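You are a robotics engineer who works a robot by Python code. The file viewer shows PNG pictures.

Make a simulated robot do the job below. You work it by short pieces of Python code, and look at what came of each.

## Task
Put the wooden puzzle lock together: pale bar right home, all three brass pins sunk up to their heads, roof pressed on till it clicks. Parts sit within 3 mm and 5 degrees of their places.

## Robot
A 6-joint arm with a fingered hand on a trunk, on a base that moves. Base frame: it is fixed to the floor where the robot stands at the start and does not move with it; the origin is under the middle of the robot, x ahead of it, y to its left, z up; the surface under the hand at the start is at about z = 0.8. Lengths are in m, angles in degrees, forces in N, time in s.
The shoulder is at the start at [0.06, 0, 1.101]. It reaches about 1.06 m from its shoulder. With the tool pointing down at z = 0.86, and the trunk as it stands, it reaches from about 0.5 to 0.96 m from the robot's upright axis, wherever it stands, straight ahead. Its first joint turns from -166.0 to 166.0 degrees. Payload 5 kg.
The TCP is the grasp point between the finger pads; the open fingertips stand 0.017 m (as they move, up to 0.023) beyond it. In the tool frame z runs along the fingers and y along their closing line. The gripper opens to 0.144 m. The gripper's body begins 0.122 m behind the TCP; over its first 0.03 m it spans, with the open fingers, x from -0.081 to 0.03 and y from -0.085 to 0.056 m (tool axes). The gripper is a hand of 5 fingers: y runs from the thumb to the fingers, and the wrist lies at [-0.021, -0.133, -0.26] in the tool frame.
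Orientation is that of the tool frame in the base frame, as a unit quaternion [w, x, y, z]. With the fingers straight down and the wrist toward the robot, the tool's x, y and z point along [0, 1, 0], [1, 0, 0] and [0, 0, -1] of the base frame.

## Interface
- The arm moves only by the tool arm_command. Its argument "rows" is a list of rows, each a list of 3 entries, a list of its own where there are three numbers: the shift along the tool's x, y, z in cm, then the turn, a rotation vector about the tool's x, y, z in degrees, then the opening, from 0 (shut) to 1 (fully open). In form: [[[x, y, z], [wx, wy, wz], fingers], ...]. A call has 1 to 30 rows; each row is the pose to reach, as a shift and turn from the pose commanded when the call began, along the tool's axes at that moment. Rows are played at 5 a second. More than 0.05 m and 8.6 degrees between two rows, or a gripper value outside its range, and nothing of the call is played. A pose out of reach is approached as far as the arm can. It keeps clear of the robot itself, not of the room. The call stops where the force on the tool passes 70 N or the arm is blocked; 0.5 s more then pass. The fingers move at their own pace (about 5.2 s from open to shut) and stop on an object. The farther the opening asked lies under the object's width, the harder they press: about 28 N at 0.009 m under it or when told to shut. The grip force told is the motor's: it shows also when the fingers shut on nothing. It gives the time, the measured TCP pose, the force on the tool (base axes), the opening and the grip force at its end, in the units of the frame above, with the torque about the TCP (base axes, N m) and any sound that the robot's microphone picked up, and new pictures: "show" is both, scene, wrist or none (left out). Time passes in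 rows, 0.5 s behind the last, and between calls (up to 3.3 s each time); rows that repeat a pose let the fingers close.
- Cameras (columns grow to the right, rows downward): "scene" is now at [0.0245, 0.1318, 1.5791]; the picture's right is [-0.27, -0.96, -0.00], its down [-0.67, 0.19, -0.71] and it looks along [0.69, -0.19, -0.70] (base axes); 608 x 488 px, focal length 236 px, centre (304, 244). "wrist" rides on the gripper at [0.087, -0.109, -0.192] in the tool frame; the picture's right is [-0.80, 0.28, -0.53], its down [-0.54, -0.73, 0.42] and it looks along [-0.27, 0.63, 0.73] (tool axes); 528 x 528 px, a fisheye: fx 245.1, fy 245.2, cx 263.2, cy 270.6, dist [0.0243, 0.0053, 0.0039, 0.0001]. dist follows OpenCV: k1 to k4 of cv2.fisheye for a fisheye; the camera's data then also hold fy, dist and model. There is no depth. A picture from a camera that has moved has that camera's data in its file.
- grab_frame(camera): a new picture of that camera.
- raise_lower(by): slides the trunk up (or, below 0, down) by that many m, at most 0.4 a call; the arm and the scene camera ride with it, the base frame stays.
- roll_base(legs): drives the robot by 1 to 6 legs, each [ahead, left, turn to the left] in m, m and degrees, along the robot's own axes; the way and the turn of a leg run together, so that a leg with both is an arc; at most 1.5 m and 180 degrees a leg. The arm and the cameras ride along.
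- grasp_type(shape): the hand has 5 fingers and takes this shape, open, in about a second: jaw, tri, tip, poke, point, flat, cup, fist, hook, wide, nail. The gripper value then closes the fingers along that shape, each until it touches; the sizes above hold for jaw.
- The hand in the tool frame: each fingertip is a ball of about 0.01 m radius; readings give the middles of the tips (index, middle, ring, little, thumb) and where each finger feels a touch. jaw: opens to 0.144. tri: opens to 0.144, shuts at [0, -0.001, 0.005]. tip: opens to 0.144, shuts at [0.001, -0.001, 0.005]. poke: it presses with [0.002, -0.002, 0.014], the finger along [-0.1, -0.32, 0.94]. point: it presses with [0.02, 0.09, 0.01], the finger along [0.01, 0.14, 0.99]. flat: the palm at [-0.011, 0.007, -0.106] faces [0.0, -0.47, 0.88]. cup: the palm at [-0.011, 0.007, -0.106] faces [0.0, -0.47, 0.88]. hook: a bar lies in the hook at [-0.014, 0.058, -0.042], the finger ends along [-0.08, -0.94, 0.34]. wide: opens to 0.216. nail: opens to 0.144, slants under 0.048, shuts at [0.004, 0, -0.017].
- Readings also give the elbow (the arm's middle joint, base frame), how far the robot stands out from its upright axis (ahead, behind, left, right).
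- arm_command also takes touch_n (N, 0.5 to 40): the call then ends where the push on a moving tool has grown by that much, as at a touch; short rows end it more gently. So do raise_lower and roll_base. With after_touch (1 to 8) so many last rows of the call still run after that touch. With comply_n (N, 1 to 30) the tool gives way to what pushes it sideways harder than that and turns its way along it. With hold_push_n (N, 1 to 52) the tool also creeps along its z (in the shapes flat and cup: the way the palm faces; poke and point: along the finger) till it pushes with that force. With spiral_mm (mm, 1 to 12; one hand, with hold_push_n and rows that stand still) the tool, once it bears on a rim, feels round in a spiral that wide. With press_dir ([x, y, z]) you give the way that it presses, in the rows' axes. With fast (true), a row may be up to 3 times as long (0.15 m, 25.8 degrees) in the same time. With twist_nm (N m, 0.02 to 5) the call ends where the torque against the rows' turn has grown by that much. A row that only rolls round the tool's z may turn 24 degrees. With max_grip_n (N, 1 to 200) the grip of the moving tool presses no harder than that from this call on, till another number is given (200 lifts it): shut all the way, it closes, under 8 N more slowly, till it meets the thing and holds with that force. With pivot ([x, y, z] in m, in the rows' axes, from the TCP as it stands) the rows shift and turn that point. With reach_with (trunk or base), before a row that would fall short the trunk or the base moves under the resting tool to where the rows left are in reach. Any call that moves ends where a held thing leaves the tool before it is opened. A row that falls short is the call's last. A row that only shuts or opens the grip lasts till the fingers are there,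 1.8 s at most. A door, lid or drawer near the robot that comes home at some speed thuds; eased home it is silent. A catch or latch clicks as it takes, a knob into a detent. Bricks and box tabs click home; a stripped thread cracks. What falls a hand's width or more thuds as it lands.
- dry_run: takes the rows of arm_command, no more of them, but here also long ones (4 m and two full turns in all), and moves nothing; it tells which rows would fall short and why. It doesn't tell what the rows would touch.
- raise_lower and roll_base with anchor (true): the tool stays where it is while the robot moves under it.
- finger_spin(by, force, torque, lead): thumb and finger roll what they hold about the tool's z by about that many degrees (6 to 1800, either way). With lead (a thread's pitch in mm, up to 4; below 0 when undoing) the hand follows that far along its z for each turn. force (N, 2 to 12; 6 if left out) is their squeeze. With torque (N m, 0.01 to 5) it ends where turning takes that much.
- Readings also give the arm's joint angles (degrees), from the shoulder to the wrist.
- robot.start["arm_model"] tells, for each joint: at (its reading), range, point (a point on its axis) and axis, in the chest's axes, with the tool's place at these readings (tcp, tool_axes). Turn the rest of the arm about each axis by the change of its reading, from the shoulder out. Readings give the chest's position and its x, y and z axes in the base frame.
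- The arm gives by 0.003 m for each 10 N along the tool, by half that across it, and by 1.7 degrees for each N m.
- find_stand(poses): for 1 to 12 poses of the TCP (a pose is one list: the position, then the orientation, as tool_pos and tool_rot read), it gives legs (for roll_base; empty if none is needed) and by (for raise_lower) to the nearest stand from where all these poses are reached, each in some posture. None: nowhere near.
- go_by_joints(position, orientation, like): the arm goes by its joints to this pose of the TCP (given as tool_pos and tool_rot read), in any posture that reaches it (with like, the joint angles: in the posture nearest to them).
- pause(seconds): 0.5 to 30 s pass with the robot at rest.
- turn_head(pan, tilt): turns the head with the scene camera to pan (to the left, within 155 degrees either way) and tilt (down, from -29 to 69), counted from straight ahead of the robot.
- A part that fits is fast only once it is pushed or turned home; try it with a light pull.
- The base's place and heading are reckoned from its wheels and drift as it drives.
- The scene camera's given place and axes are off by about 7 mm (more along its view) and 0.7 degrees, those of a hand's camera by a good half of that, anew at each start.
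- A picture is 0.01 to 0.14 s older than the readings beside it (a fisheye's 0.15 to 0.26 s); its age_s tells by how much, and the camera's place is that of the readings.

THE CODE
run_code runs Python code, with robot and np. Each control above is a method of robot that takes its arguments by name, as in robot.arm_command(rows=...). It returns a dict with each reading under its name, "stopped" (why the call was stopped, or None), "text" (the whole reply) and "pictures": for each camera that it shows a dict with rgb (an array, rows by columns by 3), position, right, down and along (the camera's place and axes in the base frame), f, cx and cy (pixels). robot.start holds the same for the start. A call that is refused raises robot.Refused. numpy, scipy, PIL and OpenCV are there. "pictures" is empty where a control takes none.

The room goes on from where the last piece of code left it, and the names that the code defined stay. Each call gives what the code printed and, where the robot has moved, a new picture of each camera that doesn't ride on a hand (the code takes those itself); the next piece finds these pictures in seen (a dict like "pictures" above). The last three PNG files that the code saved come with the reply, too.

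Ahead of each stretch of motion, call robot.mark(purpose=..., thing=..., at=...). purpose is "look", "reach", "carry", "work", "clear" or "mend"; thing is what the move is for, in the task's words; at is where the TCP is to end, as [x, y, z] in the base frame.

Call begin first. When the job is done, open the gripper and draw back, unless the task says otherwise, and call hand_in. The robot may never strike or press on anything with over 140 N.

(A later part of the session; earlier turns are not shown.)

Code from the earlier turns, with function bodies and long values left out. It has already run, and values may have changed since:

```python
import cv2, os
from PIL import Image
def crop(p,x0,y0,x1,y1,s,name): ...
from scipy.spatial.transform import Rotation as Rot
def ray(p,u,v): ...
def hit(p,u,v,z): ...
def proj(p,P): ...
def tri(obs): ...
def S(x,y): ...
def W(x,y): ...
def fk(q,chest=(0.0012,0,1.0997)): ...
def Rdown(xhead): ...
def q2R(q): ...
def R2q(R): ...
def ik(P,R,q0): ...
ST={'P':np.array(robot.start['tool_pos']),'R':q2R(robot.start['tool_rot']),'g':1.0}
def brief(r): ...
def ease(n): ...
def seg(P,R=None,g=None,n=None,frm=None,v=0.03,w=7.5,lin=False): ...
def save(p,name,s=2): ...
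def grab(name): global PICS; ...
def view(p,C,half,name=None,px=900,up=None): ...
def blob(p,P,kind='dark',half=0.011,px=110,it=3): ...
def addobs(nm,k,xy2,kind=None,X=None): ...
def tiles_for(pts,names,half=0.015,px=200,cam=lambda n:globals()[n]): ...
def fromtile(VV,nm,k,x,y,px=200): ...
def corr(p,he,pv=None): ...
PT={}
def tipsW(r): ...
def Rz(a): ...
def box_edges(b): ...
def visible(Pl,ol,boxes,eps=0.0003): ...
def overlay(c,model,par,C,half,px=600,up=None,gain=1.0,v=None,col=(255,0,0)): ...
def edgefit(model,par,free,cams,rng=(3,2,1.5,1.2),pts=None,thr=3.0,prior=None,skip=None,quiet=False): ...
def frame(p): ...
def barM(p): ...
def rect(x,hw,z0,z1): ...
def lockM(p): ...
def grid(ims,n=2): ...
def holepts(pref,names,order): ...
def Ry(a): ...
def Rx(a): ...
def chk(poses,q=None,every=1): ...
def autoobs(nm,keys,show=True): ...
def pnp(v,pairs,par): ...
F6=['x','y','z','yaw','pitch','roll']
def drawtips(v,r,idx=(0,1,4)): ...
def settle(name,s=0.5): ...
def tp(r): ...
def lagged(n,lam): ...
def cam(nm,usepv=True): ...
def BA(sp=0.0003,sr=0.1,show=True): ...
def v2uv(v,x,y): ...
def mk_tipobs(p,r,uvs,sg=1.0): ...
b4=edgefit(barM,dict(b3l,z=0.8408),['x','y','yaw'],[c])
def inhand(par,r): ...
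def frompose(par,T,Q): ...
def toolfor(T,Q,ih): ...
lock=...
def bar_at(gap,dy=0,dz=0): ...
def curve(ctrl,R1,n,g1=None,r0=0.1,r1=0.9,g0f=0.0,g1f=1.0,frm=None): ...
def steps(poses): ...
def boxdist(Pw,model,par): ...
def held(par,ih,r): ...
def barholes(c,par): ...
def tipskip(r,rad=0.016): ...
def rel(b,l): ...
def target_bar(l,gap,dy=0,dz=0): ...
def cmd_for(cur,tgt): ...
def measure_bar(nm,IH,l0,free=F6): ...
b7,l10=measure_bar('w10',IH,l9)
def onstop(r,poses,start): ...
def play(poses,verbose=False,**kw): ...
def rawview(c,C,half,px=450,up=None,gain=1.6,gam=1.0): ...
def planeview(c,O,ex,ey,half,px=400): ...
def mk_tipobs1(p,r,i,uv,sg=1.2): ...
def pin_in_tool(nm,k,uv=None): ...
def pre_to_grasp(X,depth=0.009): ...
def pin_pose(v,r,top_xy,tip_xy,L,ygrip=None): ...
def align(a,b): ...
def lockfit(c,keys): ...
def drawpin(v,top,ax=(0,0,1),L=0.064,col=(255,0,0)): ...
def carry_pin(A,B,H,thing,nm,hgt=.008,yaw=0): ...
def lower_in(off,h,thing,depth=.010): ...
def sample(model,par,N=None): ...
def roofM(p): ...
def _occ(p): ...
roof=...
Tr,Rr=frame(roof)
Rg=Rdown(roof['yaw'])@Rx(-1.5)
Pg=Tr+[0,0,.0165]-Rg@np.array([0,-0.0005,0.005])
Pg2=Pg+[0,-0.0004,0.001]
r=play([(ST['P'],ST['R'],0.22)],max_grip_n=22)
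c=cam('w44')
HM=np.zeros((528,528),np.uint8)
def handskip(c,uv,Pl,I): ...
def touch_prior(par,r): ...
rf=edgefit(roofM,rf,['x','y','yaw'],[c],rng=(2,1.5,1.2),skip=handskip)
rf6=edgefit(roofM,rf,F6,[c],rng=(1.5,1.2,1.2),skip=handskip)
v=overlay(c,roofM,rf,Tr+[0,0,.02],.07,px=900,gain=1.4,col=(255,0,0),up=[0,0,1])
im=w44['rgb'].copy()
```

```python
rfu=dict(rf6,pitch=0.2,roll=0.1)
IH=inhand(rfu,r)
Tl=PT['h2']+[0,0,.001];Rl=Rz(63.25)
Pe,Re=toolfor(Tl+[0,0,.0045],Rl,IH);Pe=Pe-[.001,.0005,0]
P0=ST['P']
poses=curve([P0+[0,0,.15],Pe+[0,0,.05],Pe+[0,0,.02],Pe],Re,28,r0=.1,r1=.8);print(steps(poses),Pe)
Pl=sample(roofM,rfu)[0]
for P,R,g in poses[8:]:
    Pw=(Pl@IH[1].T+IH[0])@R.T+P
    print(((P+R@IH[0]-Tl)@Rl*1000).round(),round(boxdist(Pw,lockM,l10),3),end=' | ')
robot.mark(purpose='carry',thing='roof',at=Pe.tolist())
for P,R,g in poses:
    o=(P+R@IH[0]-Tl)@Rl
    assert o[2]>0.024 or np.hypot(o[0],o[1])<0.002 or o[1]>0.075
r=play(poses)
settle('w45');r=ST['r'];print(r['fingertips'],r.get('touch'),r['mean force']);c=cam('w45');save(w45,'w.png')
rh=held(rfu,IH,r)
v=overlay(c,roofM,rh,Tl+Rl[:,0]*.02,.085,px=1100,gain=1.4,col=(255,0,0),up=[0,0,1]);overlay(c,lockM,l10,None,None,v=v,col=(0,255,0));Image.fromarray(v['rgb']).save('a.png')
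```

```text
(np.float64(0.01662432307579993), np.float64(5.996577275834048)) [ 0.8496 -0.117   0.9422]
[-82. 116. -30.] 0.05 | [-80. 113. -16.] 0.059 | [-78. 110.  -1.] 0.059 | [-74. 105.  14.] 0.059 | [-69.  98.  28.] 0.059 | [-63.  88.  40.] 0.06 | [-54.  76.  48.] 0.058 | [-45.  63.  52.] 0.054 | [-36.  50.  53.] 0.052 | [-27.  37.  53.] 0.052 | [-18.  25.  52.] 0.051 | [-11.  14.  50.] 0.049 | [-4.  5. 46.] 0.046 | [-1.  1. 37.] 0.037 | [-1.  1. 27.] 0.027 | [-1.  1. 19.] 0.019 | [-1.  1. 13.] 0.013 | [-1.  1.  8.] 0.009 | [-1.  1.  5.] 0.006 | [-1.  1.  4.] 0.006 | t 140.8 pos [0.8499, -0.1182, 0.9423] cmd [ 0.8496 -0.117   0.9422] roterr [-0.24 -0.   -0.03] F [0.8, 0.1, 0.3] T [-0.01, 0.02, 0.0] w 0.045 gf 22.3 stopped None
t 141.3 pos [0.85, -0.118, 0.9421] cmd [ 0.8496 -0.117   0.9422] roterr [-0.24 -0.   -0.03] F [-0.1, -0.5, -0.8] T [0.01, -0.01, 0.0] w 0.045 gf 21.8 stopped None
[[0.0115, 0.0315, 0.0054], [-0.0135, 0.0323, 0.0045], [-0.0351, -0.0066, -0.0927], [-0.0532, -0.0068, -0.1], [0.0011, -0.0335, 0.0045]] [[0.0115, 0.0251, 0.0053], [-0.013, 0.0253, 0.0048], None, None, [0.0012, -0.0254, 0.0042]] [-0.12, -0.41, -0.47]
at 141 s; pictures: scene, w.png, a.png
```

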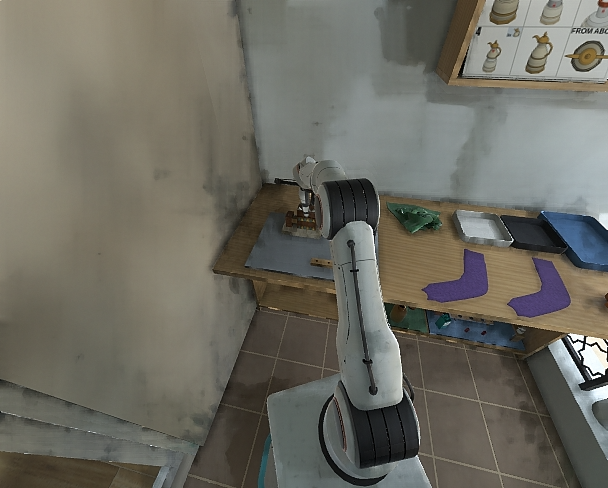

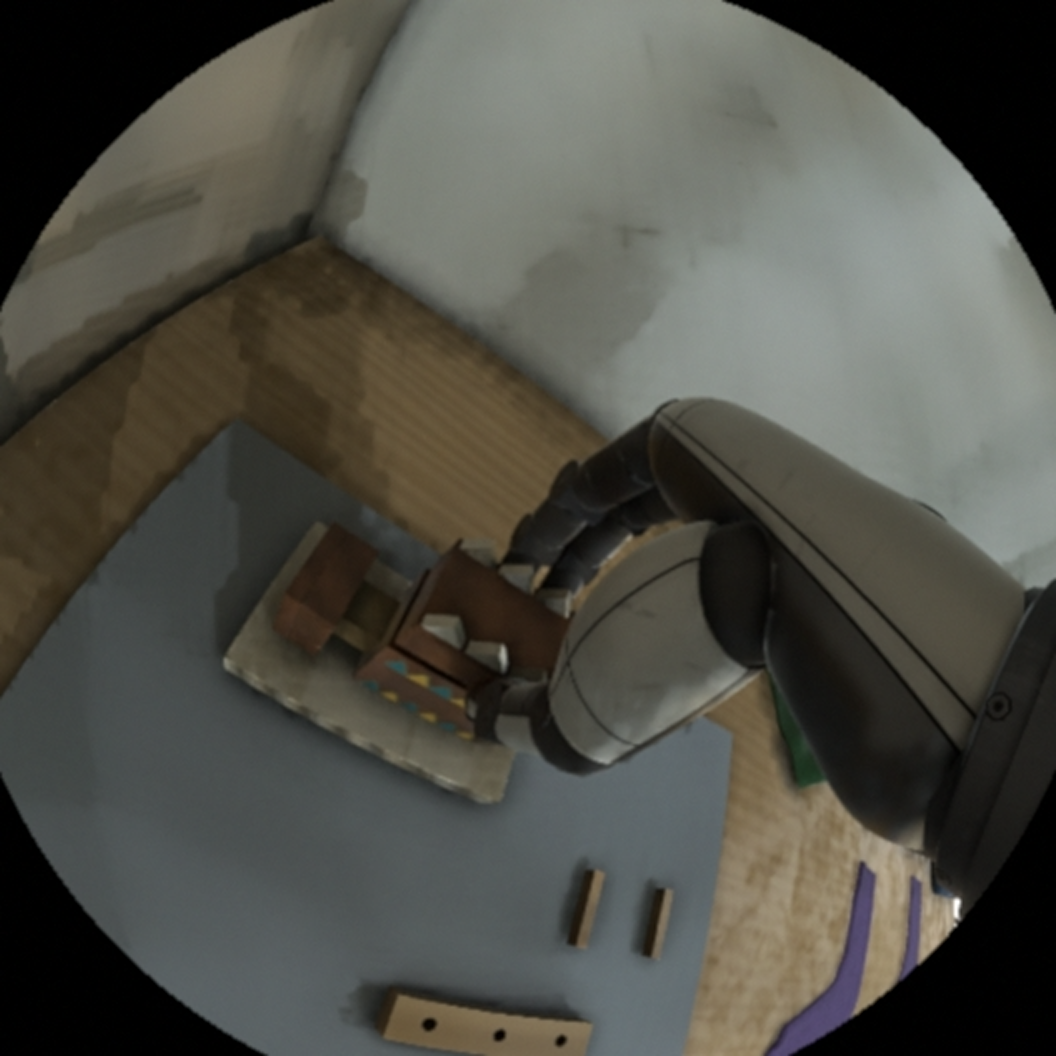

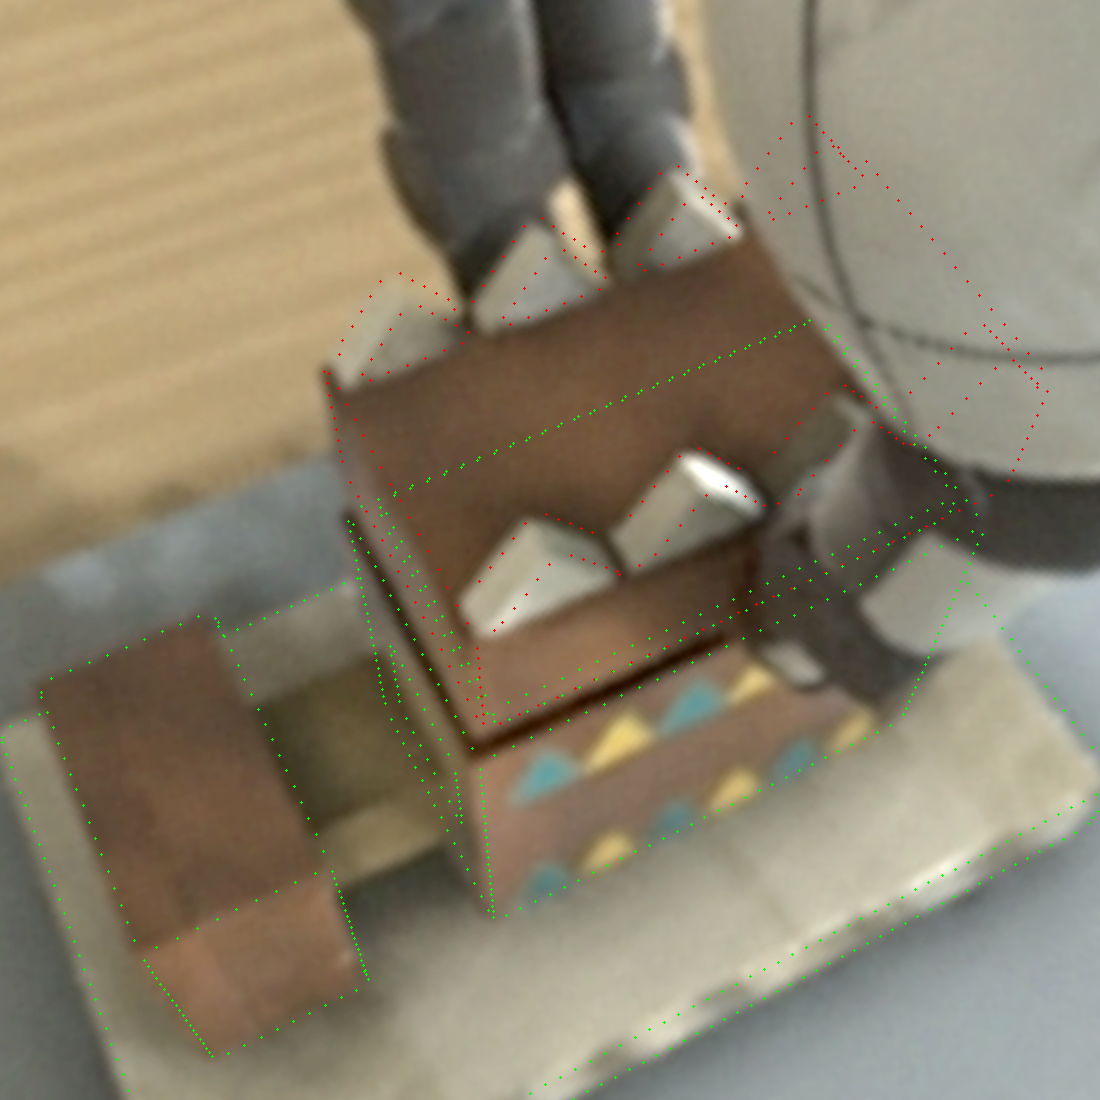

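```python
def roofmask(c,par):
    T,R=frame(par);Pw=sample(roofM,par)[0]@R.T+T
    m=np.zeros((528,528),np.uint8);cv2.fillConvexPoly(m,cv2.convexHull(proj(c,Pw).round().astype(np.int32)),1);return cv2.dilate(m,np.ones((3,3),np.uint8))
def measure_roof(nm,rh,free=F6):
    c=cam(nm);r=ST['r']
    rr=edgefit(roofM,rh,free,[c],rng=(1.5,1.2,1.2),skip=handskip,prior={'pitch':(rh['pitch'],.4),'roll':(rh['roll'],.5),'z':(rh['z'],.001)})
    RM=roofmask(c,rr)|HM
    def sk(c,uv,Pl,I):
        u=np.clip(uv.round().astype(int),0,527);return (RM[u[:,1],u[:,0]]>0)|(I>=48)
    T0,R0_=frame(dict(lock,x=PT['h2'][0],y=PT['h2'][1],z=PT['h2'][2]))
    pts=[(c,(PT['y1']-T0)@R0_,blob(c,PT['y1'],'yellow')[0])]
    l=edgefit(lockM,l10,['x','y','z','yaw'],[c],rng=(2,1.5,1.2),skip=sk,pts=pts)
    T,R=frame(rr);Tl_,Rl_=frame(l)
    print('roof in lock mm',(T-Tl_)@Rl_*1000,'ypr',Rot.from_matrix(Rl_.T@R).as_euler('ZYX',degrees=True))
    if r.get('touch'): print(touch_prior(rr,r))
    v=overlay(c,roofM,rr,Tl+Rl[:,0]*.02,.075,px=1100,gain=1.4,col=(255,0,0),up=[0,0,1]);overlay(c,lockM,l,None,None,v=v,col=(0,255,0));Image.fromarray(v['rgb']).save('a.png')
    return rr,l
rr,l45=measure_roof('w45',rh);print({k:round(rh[k],4) for k in F6})
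```

```text
n 161 med 0.17 {'x': (0.8505, 0.0002), 'y': (-0.1139, 0.0002), 'z': (0.9244, 0.0004), 'yaw': (62.6285, 0.1442), 'pitch': (-0.0967, 0.2063), 'roll': (1.1087, 0.1986)}
n 341 med 0.17 {'x': (0.8526, 0.0001), 'y': (-0.1147, 0.0001), 'z': (0.9187, 0.0003), 'yaw': (63.2748, 0.0525)}
roof in lock mm [-0.1504  2.2697  5.7127] ypr [-0.6462 -0.0967  1.1087]
[[ 0.0078 -0.0264  0.0137]
 [-0.0167 -0.0267  0.0142]
 [-0.0028  0.024   0.0123]]
{'x': np.float64(0.8517), 'y': np.float64(-0.1168), 'z': np.float64(0.923), 'yaw': np.float64(63.2199), 'pitch': np.float64(0.2132), 'roll': np.float64(-0.1124)}
at 141 s; pictures: a.png
```

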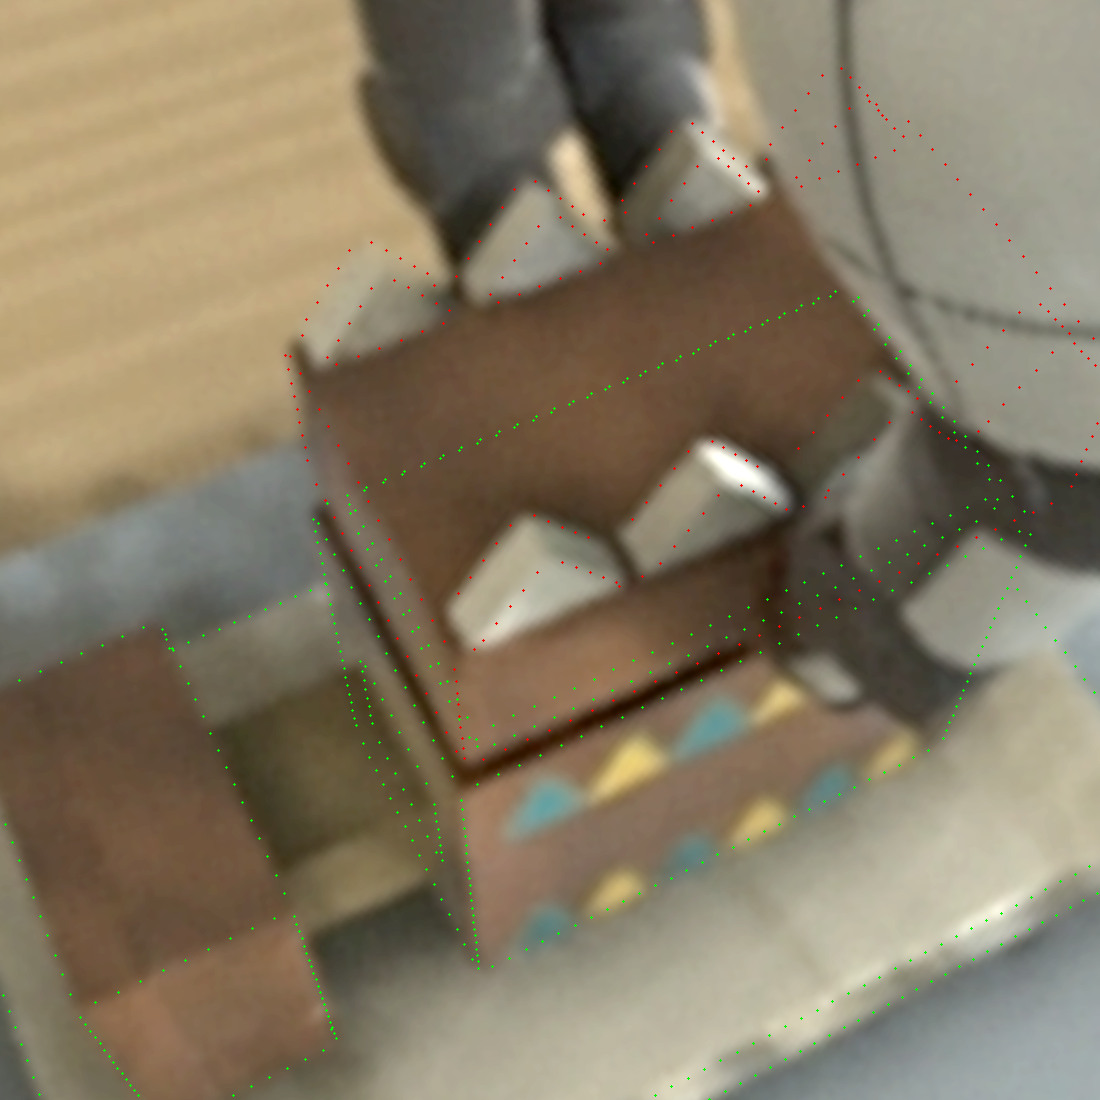

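```python
for z,ro in [(0.9215,0.),(0.923,0.),(0.9215,1.),(0.923,1.)]:
    rr_=edgefit(roofM,dict(rr,z=z,roll=ro,pitch=0,x=rr['x']+.0005),['x','y','yaw'],[c],rng=(2,1.5,1.2,1.2),skip=handskip)
    T,R=frame(rr_);Tl_,Rl_=frame(l45);print('   ',z,ro,(T-Tl_)@Rl_*1000,rr_['yaw']-l45['yaw'],touch_prior(rr_,r)[:,1]@[.25,.25,.5])
ims=[]
for nm in ('w44','w45'):
    im=globals()[nm]['rgb'][260:380,190:300].astype(np.float32)
    im=np.clip(255*(cv2.resize(im,None,fx=7,fy=7,interpolation=cv2.INTER_CUBIC).clip(0,255)/255)**.7*1.4,0,255).astype(np.uint8)
    for a in range(0,840,70): 
        for b_ in range(0,770,70): cv2.circle(im,(b_,a),1,(0,255,0),-1)
    ims.append(im)
Image.fromarray(np.hstack(ims)).save('a.png')
```

```text
n 156 med 0.3 {'x': (0.8523, 0.0001), 'y': (-0.1157, 0.0001), 'yaw': (62.8016, 0.1588)}
    0.9215 0.0 [-0.9392 -0.2302  2.7941] -0.4731812007869749 0.000979650275689501
n 158 med 0.24 {'x': (0.8516, 0.0001), 'y': (-0.1149, 0.0001), 'yaw': (62.6553, 0.1544)}
    0.923 0.0 [-0.5664  0.8242  4.2941] -0.6194422825112511 -8.622374875629814e-05
n 157 med 0.29 {'x': (0.8519, 0.0001), 'y': (-0.1153, 0.0001), 'yaw': (63.0098, 0.151)}
    0.9215 1.0 [-0.8157  0.3433  2.7941] -0.26494695831214443 0.0006948284016961622
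n 161 med 0.21 {'x': (0.8511, 0.0001), 'y': (-0.1145, 0.0001), 'yaw': (62.8295, 0.1469)}
    0.923 1.0 [-0.4672  1.3484  4.2941] -0.44521275422121676 -0.0003485487605789754
at 141 s; pictures: a.png
```

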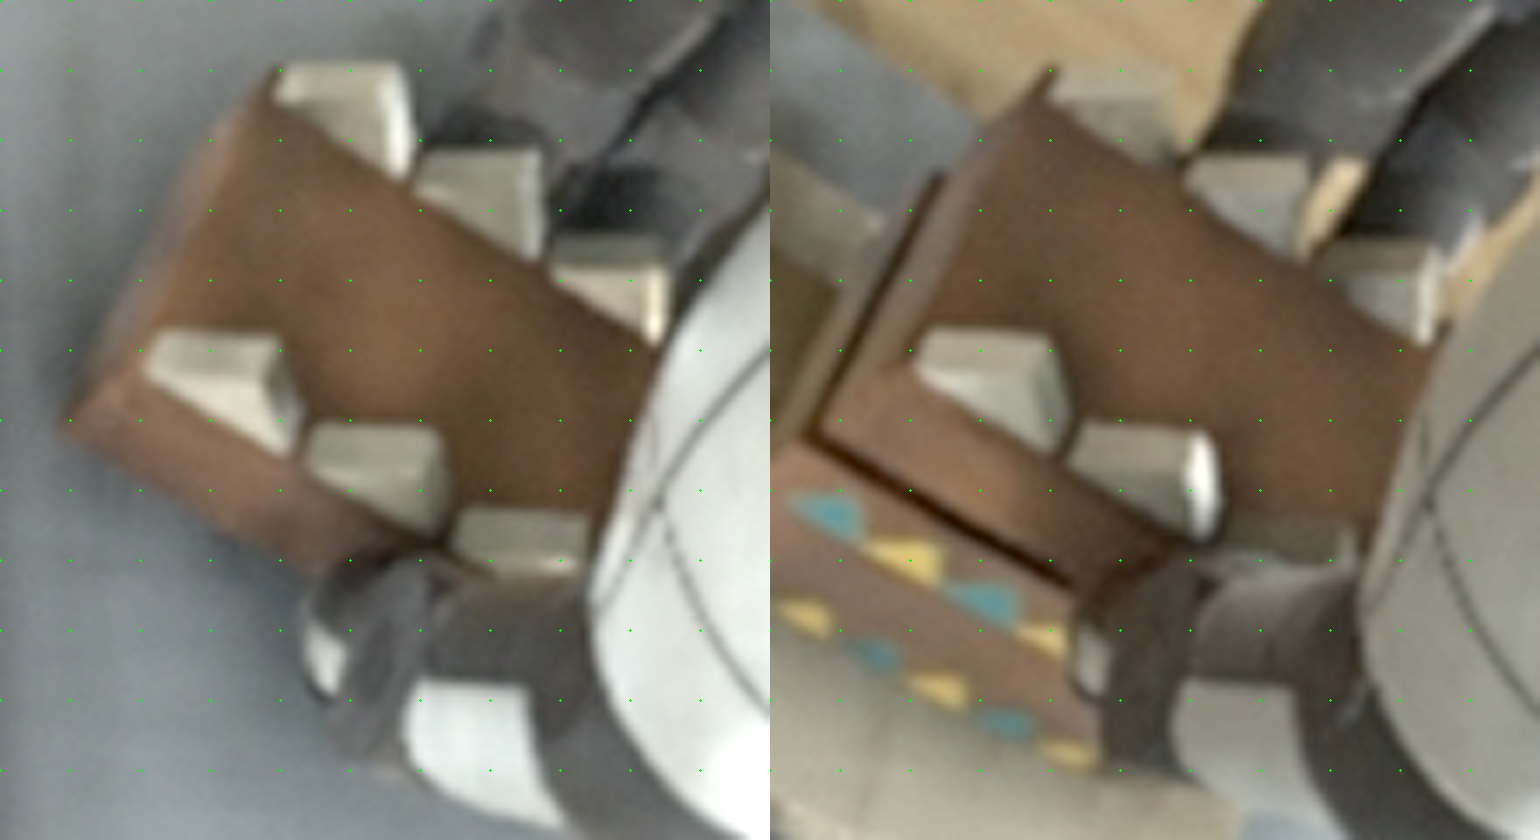

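```python
Tl_,Rl_=frame(l45)
cur=(Tl_+Rl_@np.array([-.0006,.0007,.0038]),Rl_@Rz(-.45)@Rx(.45))
IH=inhand(frompose(rr,*cur),r)
g=ST['g']
poses=[(*cmd_for(cur,(Tl_+[0,0,z],Rl_)),g) for z in [.003,.002,.001,0,-.001,-.002,-.003,-.004,-.005,-.006,-.007,-.008]]
P45=ST['P'].copy();Pm45=tp(r)[0]
robot.mark(purpose='carry',thing='roof',at=poses[-3][0].tolist())
r=play(poses,touch_n=4,verbose=True);print(ST['P']-P45,tp(r)[0]-Pm45)
settle('w46');r=ST['r'];print(r['mean force']);c=cam('w46')
rh=held(rfu,IH,r);print((frame(rh)[0]-Tl_)@Rl_*1000)
rr2,l46=measure_roof('w46',rh)
Image.fromarray(rawview(c,Tl+Rl@[.03,.015,-.005],.045,px=900,up=[0,0,1],gain=1.8,gam=.8)['rgb']).save('b.png')
```

```text
t 144.0 pos [0.8512, -0.1162, 0.9326] cmd [ 0.8504 -0.1167  0.9304] roterr [ 0.02  0.3  -0.48] F [0.5, -0.4, 1.7] T [-0.01, -0.03, -0.03] w 0.045 gf 22.0 stopped None
t: 144.0
tool_pos: [0.8512, -0.1162, 0.9326]
tool_rot: [0.013, 0.853, 0.522, 0.009]
contact_force: [0.5, -0.4, 1.7]
torque: [-0.01, -0.03, -0.03]
grip_width: 0.045
grasp_force: 22.0
shape: tri
fingertips: [[0.0115, 0.0315, 0.0054], [-0.0135, 0.0323, 0.0045], [-0.0351, -0.0066, -0.0927], [-0.0532, -0.0068, -0.1], [0.0004, -0.0333, 0.0043]]
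touch: [[0.0118, 0.0247, 0.0055], [-0.0128, 0.0242, 0.0053], -, -, [-0.0001, -0.0249, 0.0031]]
joint angles: [6.1, 43.3, 0.0, 72.4, -35.3, 34.7, 30.9]
elbow: [0.3282, -0.0282, 1.3305]
joints allow a turn about the tool's z of: [60.0, -10.0]
trunk travel left (down, up): [-0.51, 0.08]
robot x, y, heading: [0.003, -0.0045, 0.1]
stands out: [0.927, 0.319, 0.319, 0.319]
chest position: [0.0011, -0.001, 1.1001]
chest axes: [[1.0, -0.0018, -0.0016], [0.0018, 1.0, -0.0001], [0.0016, 0.0001, 1.0]]
head pan, tilt: [-15.7, 44.4]
heard: snap
[ 0.0008  0.0003 -0.0118] [ 0.0012  0.0018 -0.0095]
t 144.5 pos [0.8511, -0.1163, 0.9322] cmd [ 0.8504 -0.1167  0.9304] roterr [ 0.02  0.3  -0.48] F [-0.1, -1.6, 2.4] T [-0.04, -0.01, -0.02] w 0.045 gf 21.6 stopped None
[0.19, -1.24, 2.71]
[ 1.4464  0.4615 -6.094 ]
n 93 med 0.21 {'x': (0.8523, 0.0005), 'y': (-0.1156, 0.0005), 'z': (0.9129, 0.0007), 'yaw': (62.5367, 0.2522), 'pitch': (4.0624, 0.4536), 'roll': (0.1766, 0.4613)}
n 318 med 0.13 {'x': (0.853, 0.0001), 'y': (-0.1158, 0.0001), 'z': (0.9189, 0.0002), 'yaw': (63.3271, 0.0472)}
roof in lock mm [-0.1387  0.7609 -6.0631] ypr [-0.7904  4.0624  0.1766]
[[ 0.0098 -0.0239  0.0165]
 [-0.0155 -0.025   0.0144]
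 [-0.0023  0.0259  0.0146]]
at 144 s; pictures: scene, a.png, b.png
```

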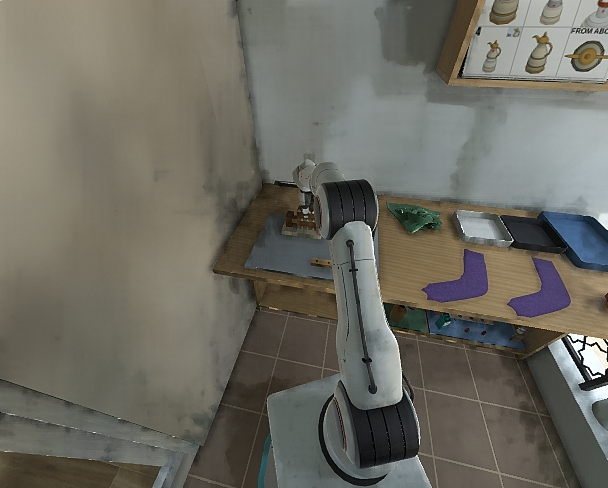

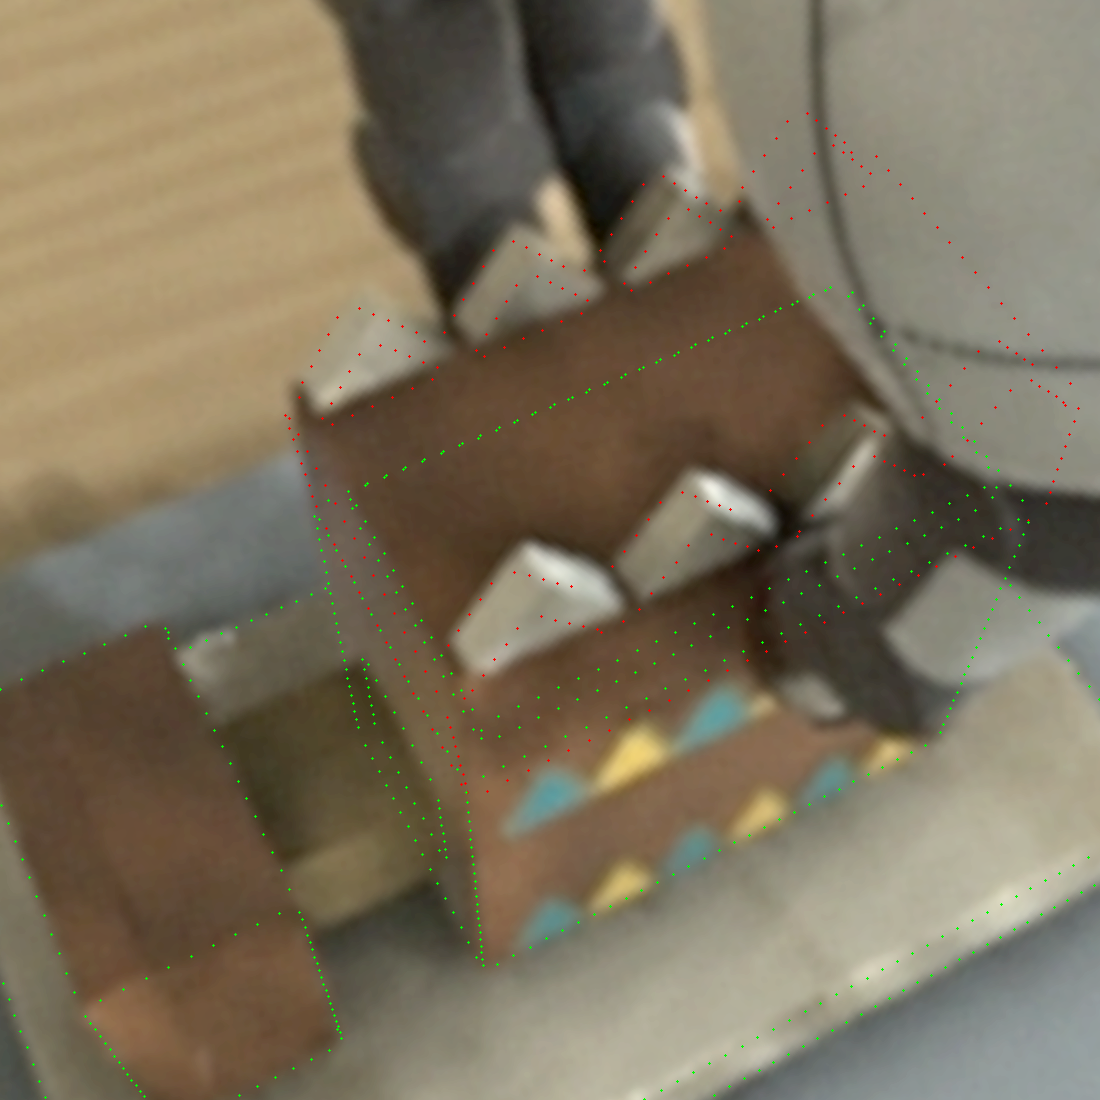

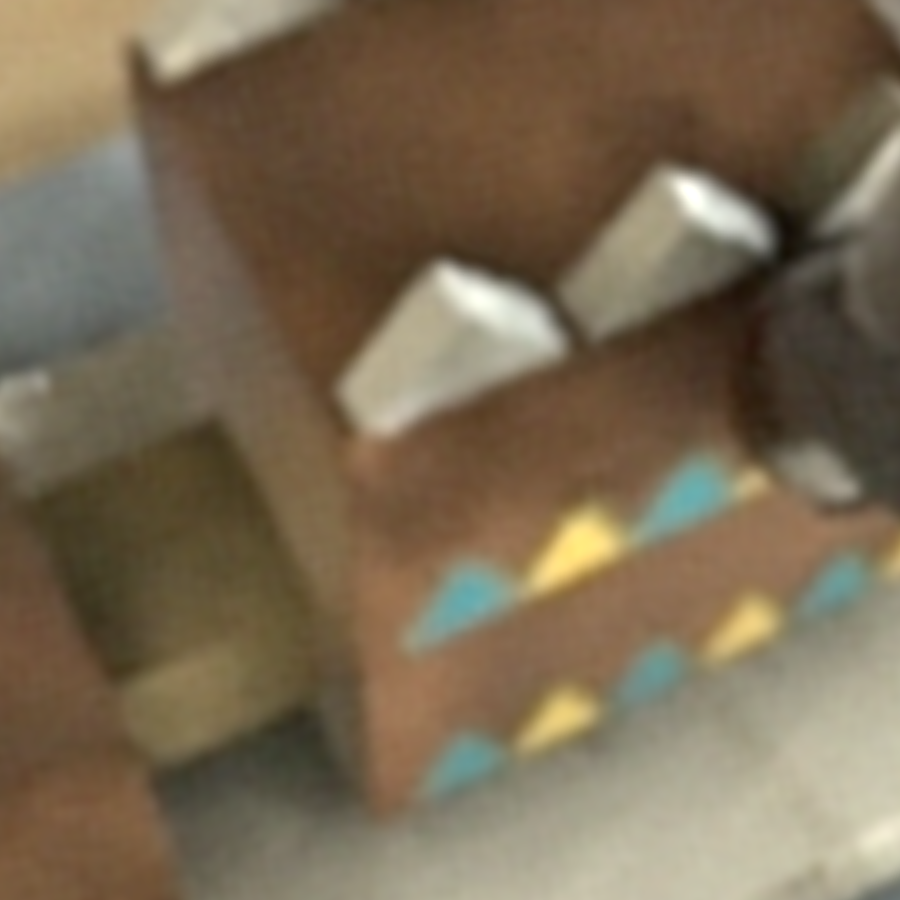

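```python
P0=ST['P'].copy();R0=ST['R'];z0=tp(r)[0][2]
robot.mark(purpose='work',thing='roof',at=P0.tolist())
r=play([(P0-[0,0,d],R0,g) for d in (.0015,.003,.0045,.006,.007,.008)],touch_n=13);print(tp(r)[0][2]-z0,r.get('touch'),r.get('heard'))
r=play(seg(P0+[0,0,.0045],None,None,n=6)+[(P0+[0,0,.0045],R0,g)]*2);print(tp(r)[0][2]-z0,r.get('touch'),r.get('heard'),r.get('mean force'))
grab('w47');c=cam('w47')
Image.fromarray(rawview(c,Tl+Rl@[.03,.015,-.005],.045,px=900,up=[0,0,1],gain=1.8,gam=.8)['rgb']).save('b.png')
```

```text
t 146.5 pos [0.8513, -0.1163, 0.9322] cmd [ 0.8504 -0.1167  0.9322] roterr [-0.05 -0.02 -0.32] F [-0.1, -2.1, 3.4] T [0.07, -0.01, -0.02] w 0.045 gf 22.1 stopped stopped in row 6: the force on the tool changed by as much as was asked; the commanded pose now lies on the row's line, as far along as the tool got
0.0 [[0.0123, 0.0249, 0.0048], [-0.013, 0.0248, 0.0053], None, None, [0.0008, -0.025, 0.0049]] None
t 148.1 pos [0.851, -0.1164, 0.9326] cmd [ 0.8504 -0.1167  0.9349] roterr [-0.06 -0.02 -0.16] F [1.8, -0.4, -4.1] T [0.01, 0.0, 0.07] w 0.044 gf 22.1 stopped None
0.00039999999999995595 [[0.012, 0.0252, 0.0044], [-0.0136, 0.0247, 0.0058], None, None, [0.0002, -0.025, 0.0044]] None [1.36, -0.67, -4.2]
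at 148 s; pictures: scene, b.png
```

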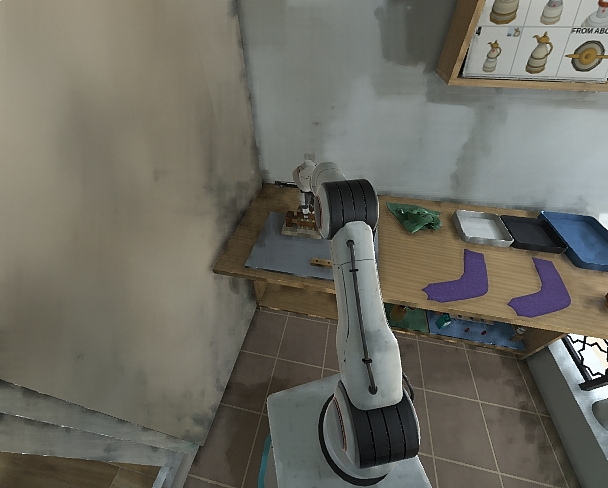

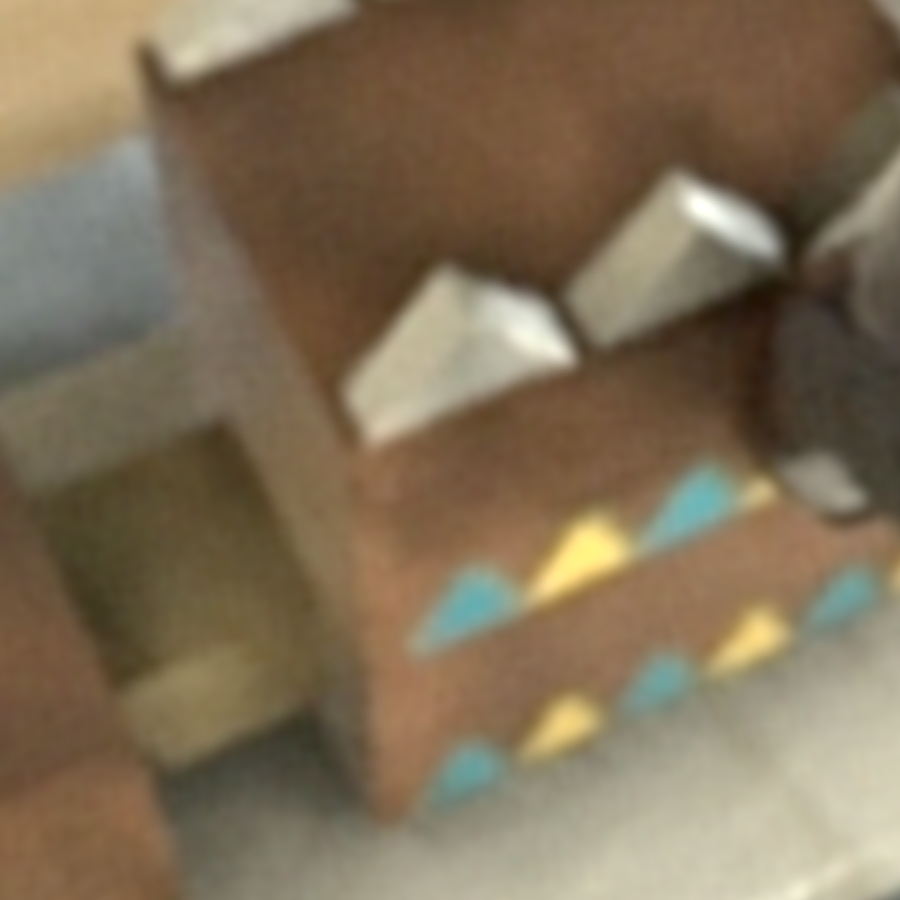

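```python
P1=ST['P']-[0,0,.0024];R0=ST['R']
Pend=np.array([0.68,-0.20,1.0])
robot.mark(purpose='clear',thing='roof',at=Pend.tolist())
poses=[(P1,R0,g),(P1,R0,0.48)]+curve([P1+[0,0,.075],P1+[-.03,-.015,.085],Pend],Rdown(55),16,g1=0.7,r0=.35,r1=1,frm=(P1,R0,0.48))
for P,R,gg in poses[2:]:
    tips=(P+np.array([[0,.072*gg+.01,.005],[0,-.072*gg-.01,.005]])@R.T-Tl)@Rl
    assert all((abs(t[1])>0.038) or t[2]>0.052 for t in tips),tips
r=play(poses)
settle('w48');r=ST['r'];c=cam('w48');save(w48,'w.png')
Image.fromarray(rawview(c,Tl+[0,0,-.025],.125,px=1100,up=[0,0,1],gain=1.5,gam=.8)['rgb']).save('b.png')
rh=frompose(rfu,Tl-[0,0,.0058],Rl)
RM=roofmask(c,rh)|HM
def sk(c,uv,Pl,I):
    u=np.clip(uv.round().astype(int),0,527);return (RM[u[:,1],u[:,0]]>0)|(I>=48)
l=edgefit(lockM,l10,['x','y','z','yaw'],[c],rng=(2.5,1.5,1.2),skip=sk);T_,R_=frame(l)
rh=frompose(rfu,T_-[0,0,.0058],R_);bh=frompose(b4,*target_bar(l,-0.1305))
v=overlay(c,roofM,rh,Tl+[0,0,-.025],.125,px=1100,gain=1.2,col=(255,0,0),up=[0,0,1]);overlay(c,lockM,l,None,None,v=v,col=(0,255,0));overlay(c,barM,bh,None,None,v=v,col=(0,0,255));Image.fromarray(v['rgb']).save('a.png')
rr3=edgefit(roofM,rh,['z','pitch','yaw'],[c],rng=(1.5,1.2),skip=handskip);print((frame(rr3)[0]-T_)@R_*1000,rr3['yaw']-l['yaw'])
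```

```text
t 153.0 pos [0.6797, -0.2008, 0.9983] cmd [ 0.68 -0.2   1.  ] roterr [-0.1  -0.31  0.03] F [0.4, 0.0, 0.8] T [0.0, -0.04, -0.01] w 0.0992 gf 0.0 stopped None
t 153.5 pos [0.6798, -0.2008, 0.9981] cmd [ 0.68 -0.2   1.  ] roterr [-0.05 -0.15  0.03] F [0.2, -0.3, 0.0] T [0.03, -0.01, -0.01] w 0.0992 gf 0.1 stopped None
n 350 med 0.18 {'x': (0.8512, 0.0002), 'y': (-0.1148, 0.0001), 'z': (0.9176, 0.0004), 'yaw': (63.4559, 0.0718)}
n 234 med 0.22 {'z': (0.9123, 0.0001), 'pitch': (-0.1713, 0.1591), 'yaw': (63.8321, 0.1495)}
[ 0.      0.     -5.3176] 0.3762405372945139
at 154 s; pictures: scene, w.png, b.png, a.png
```

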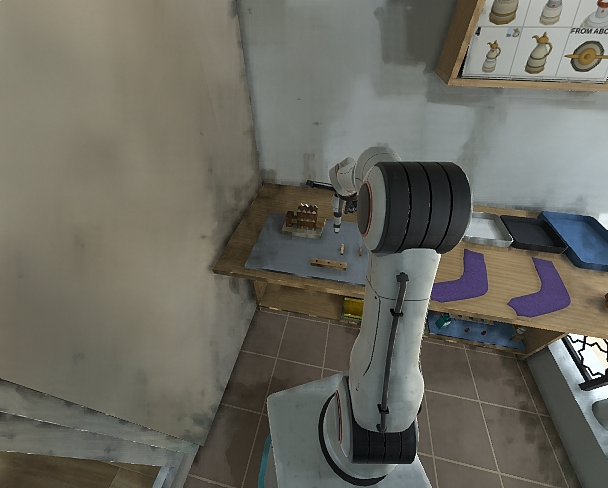

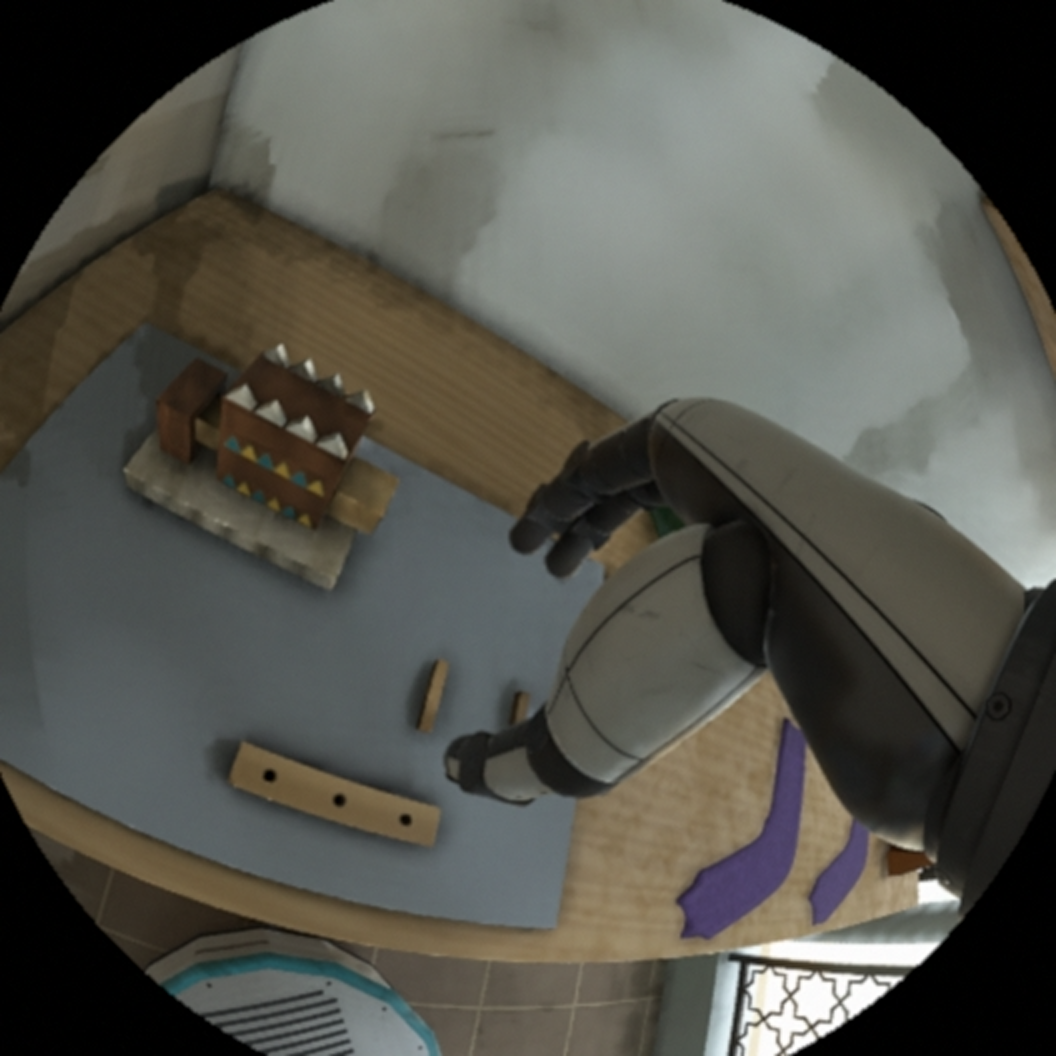

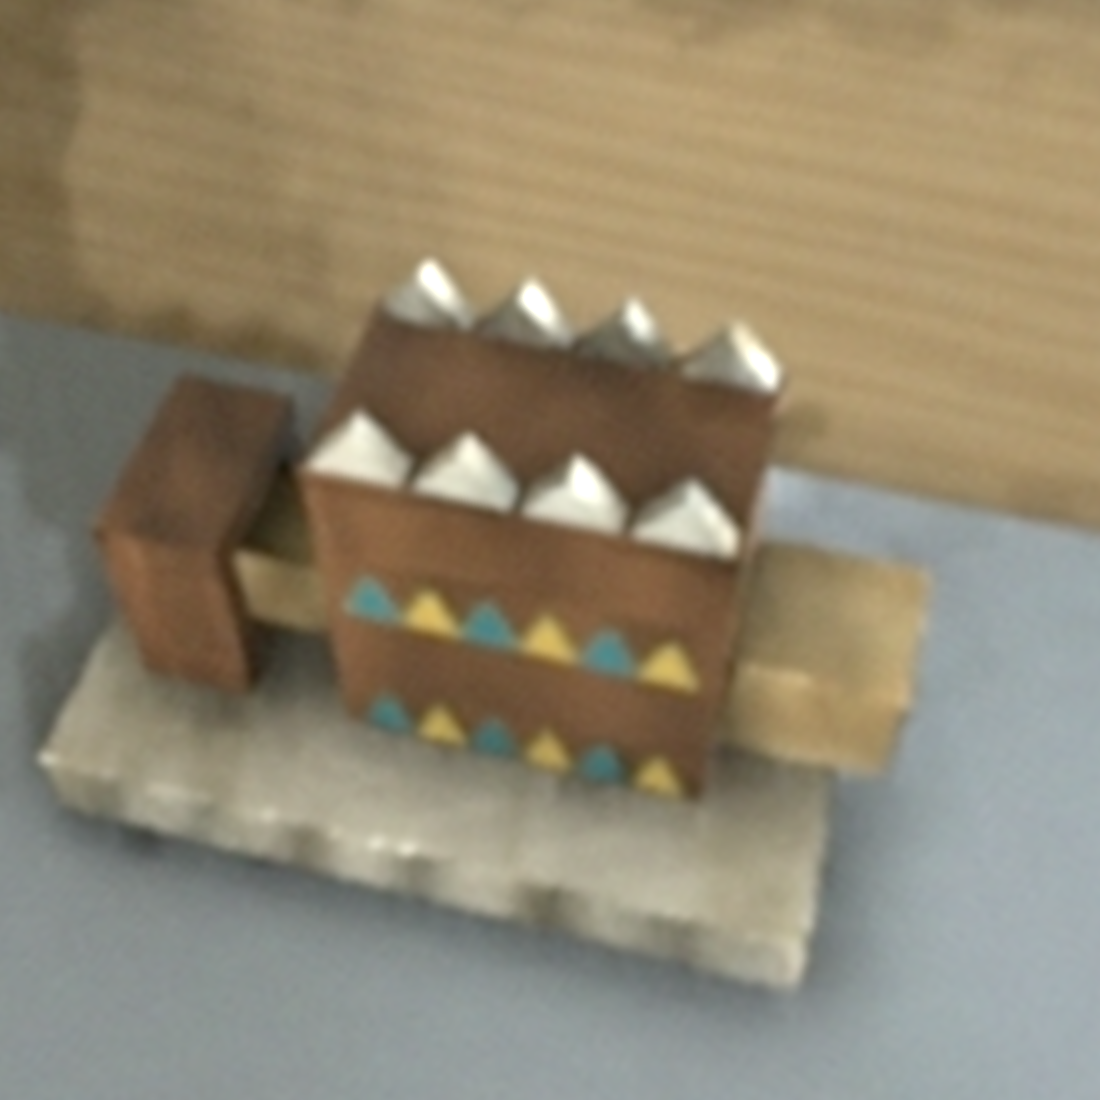

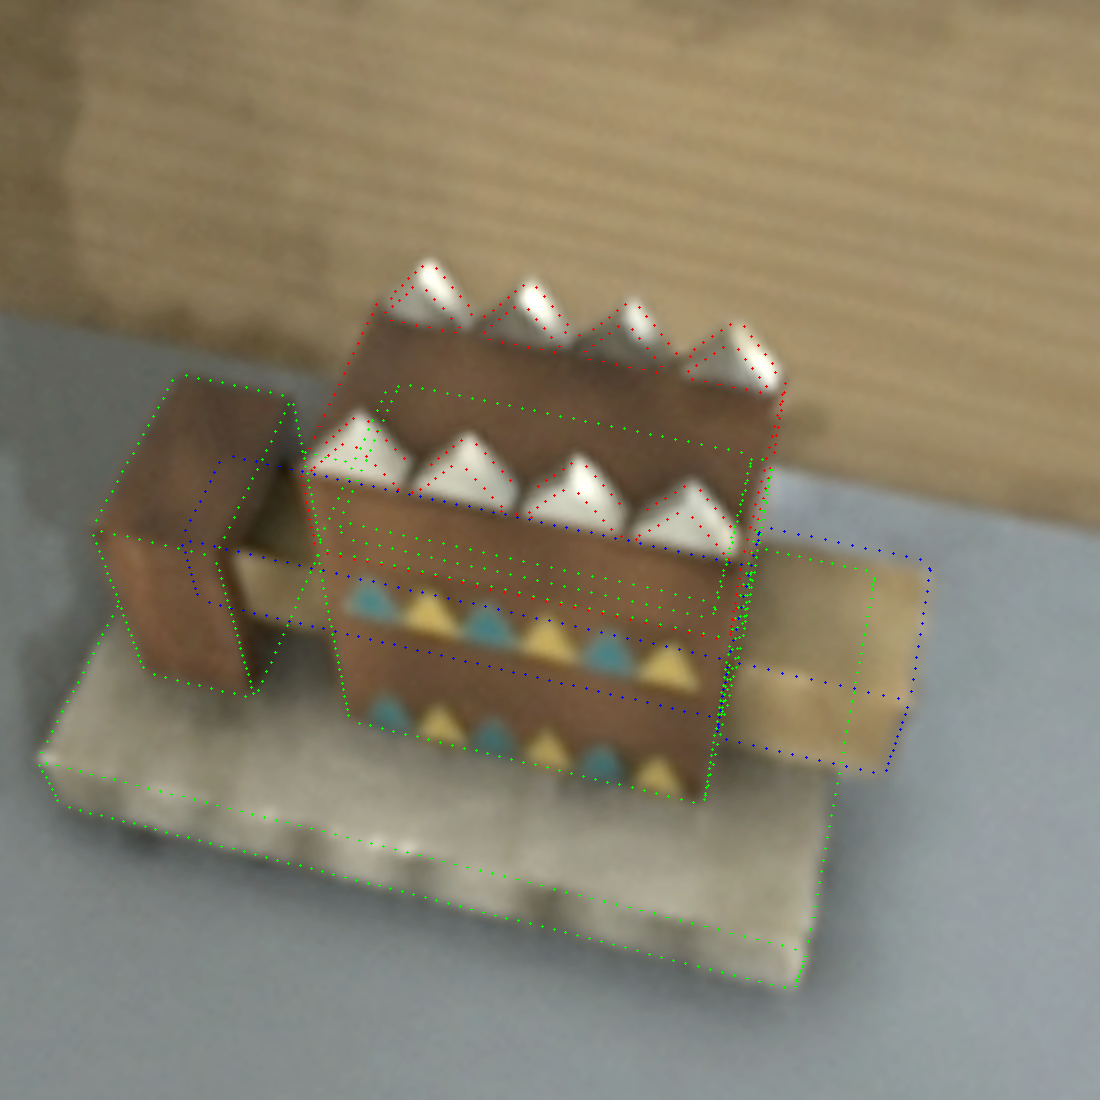

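Request:
hand_in()

```text
Handed in.
```

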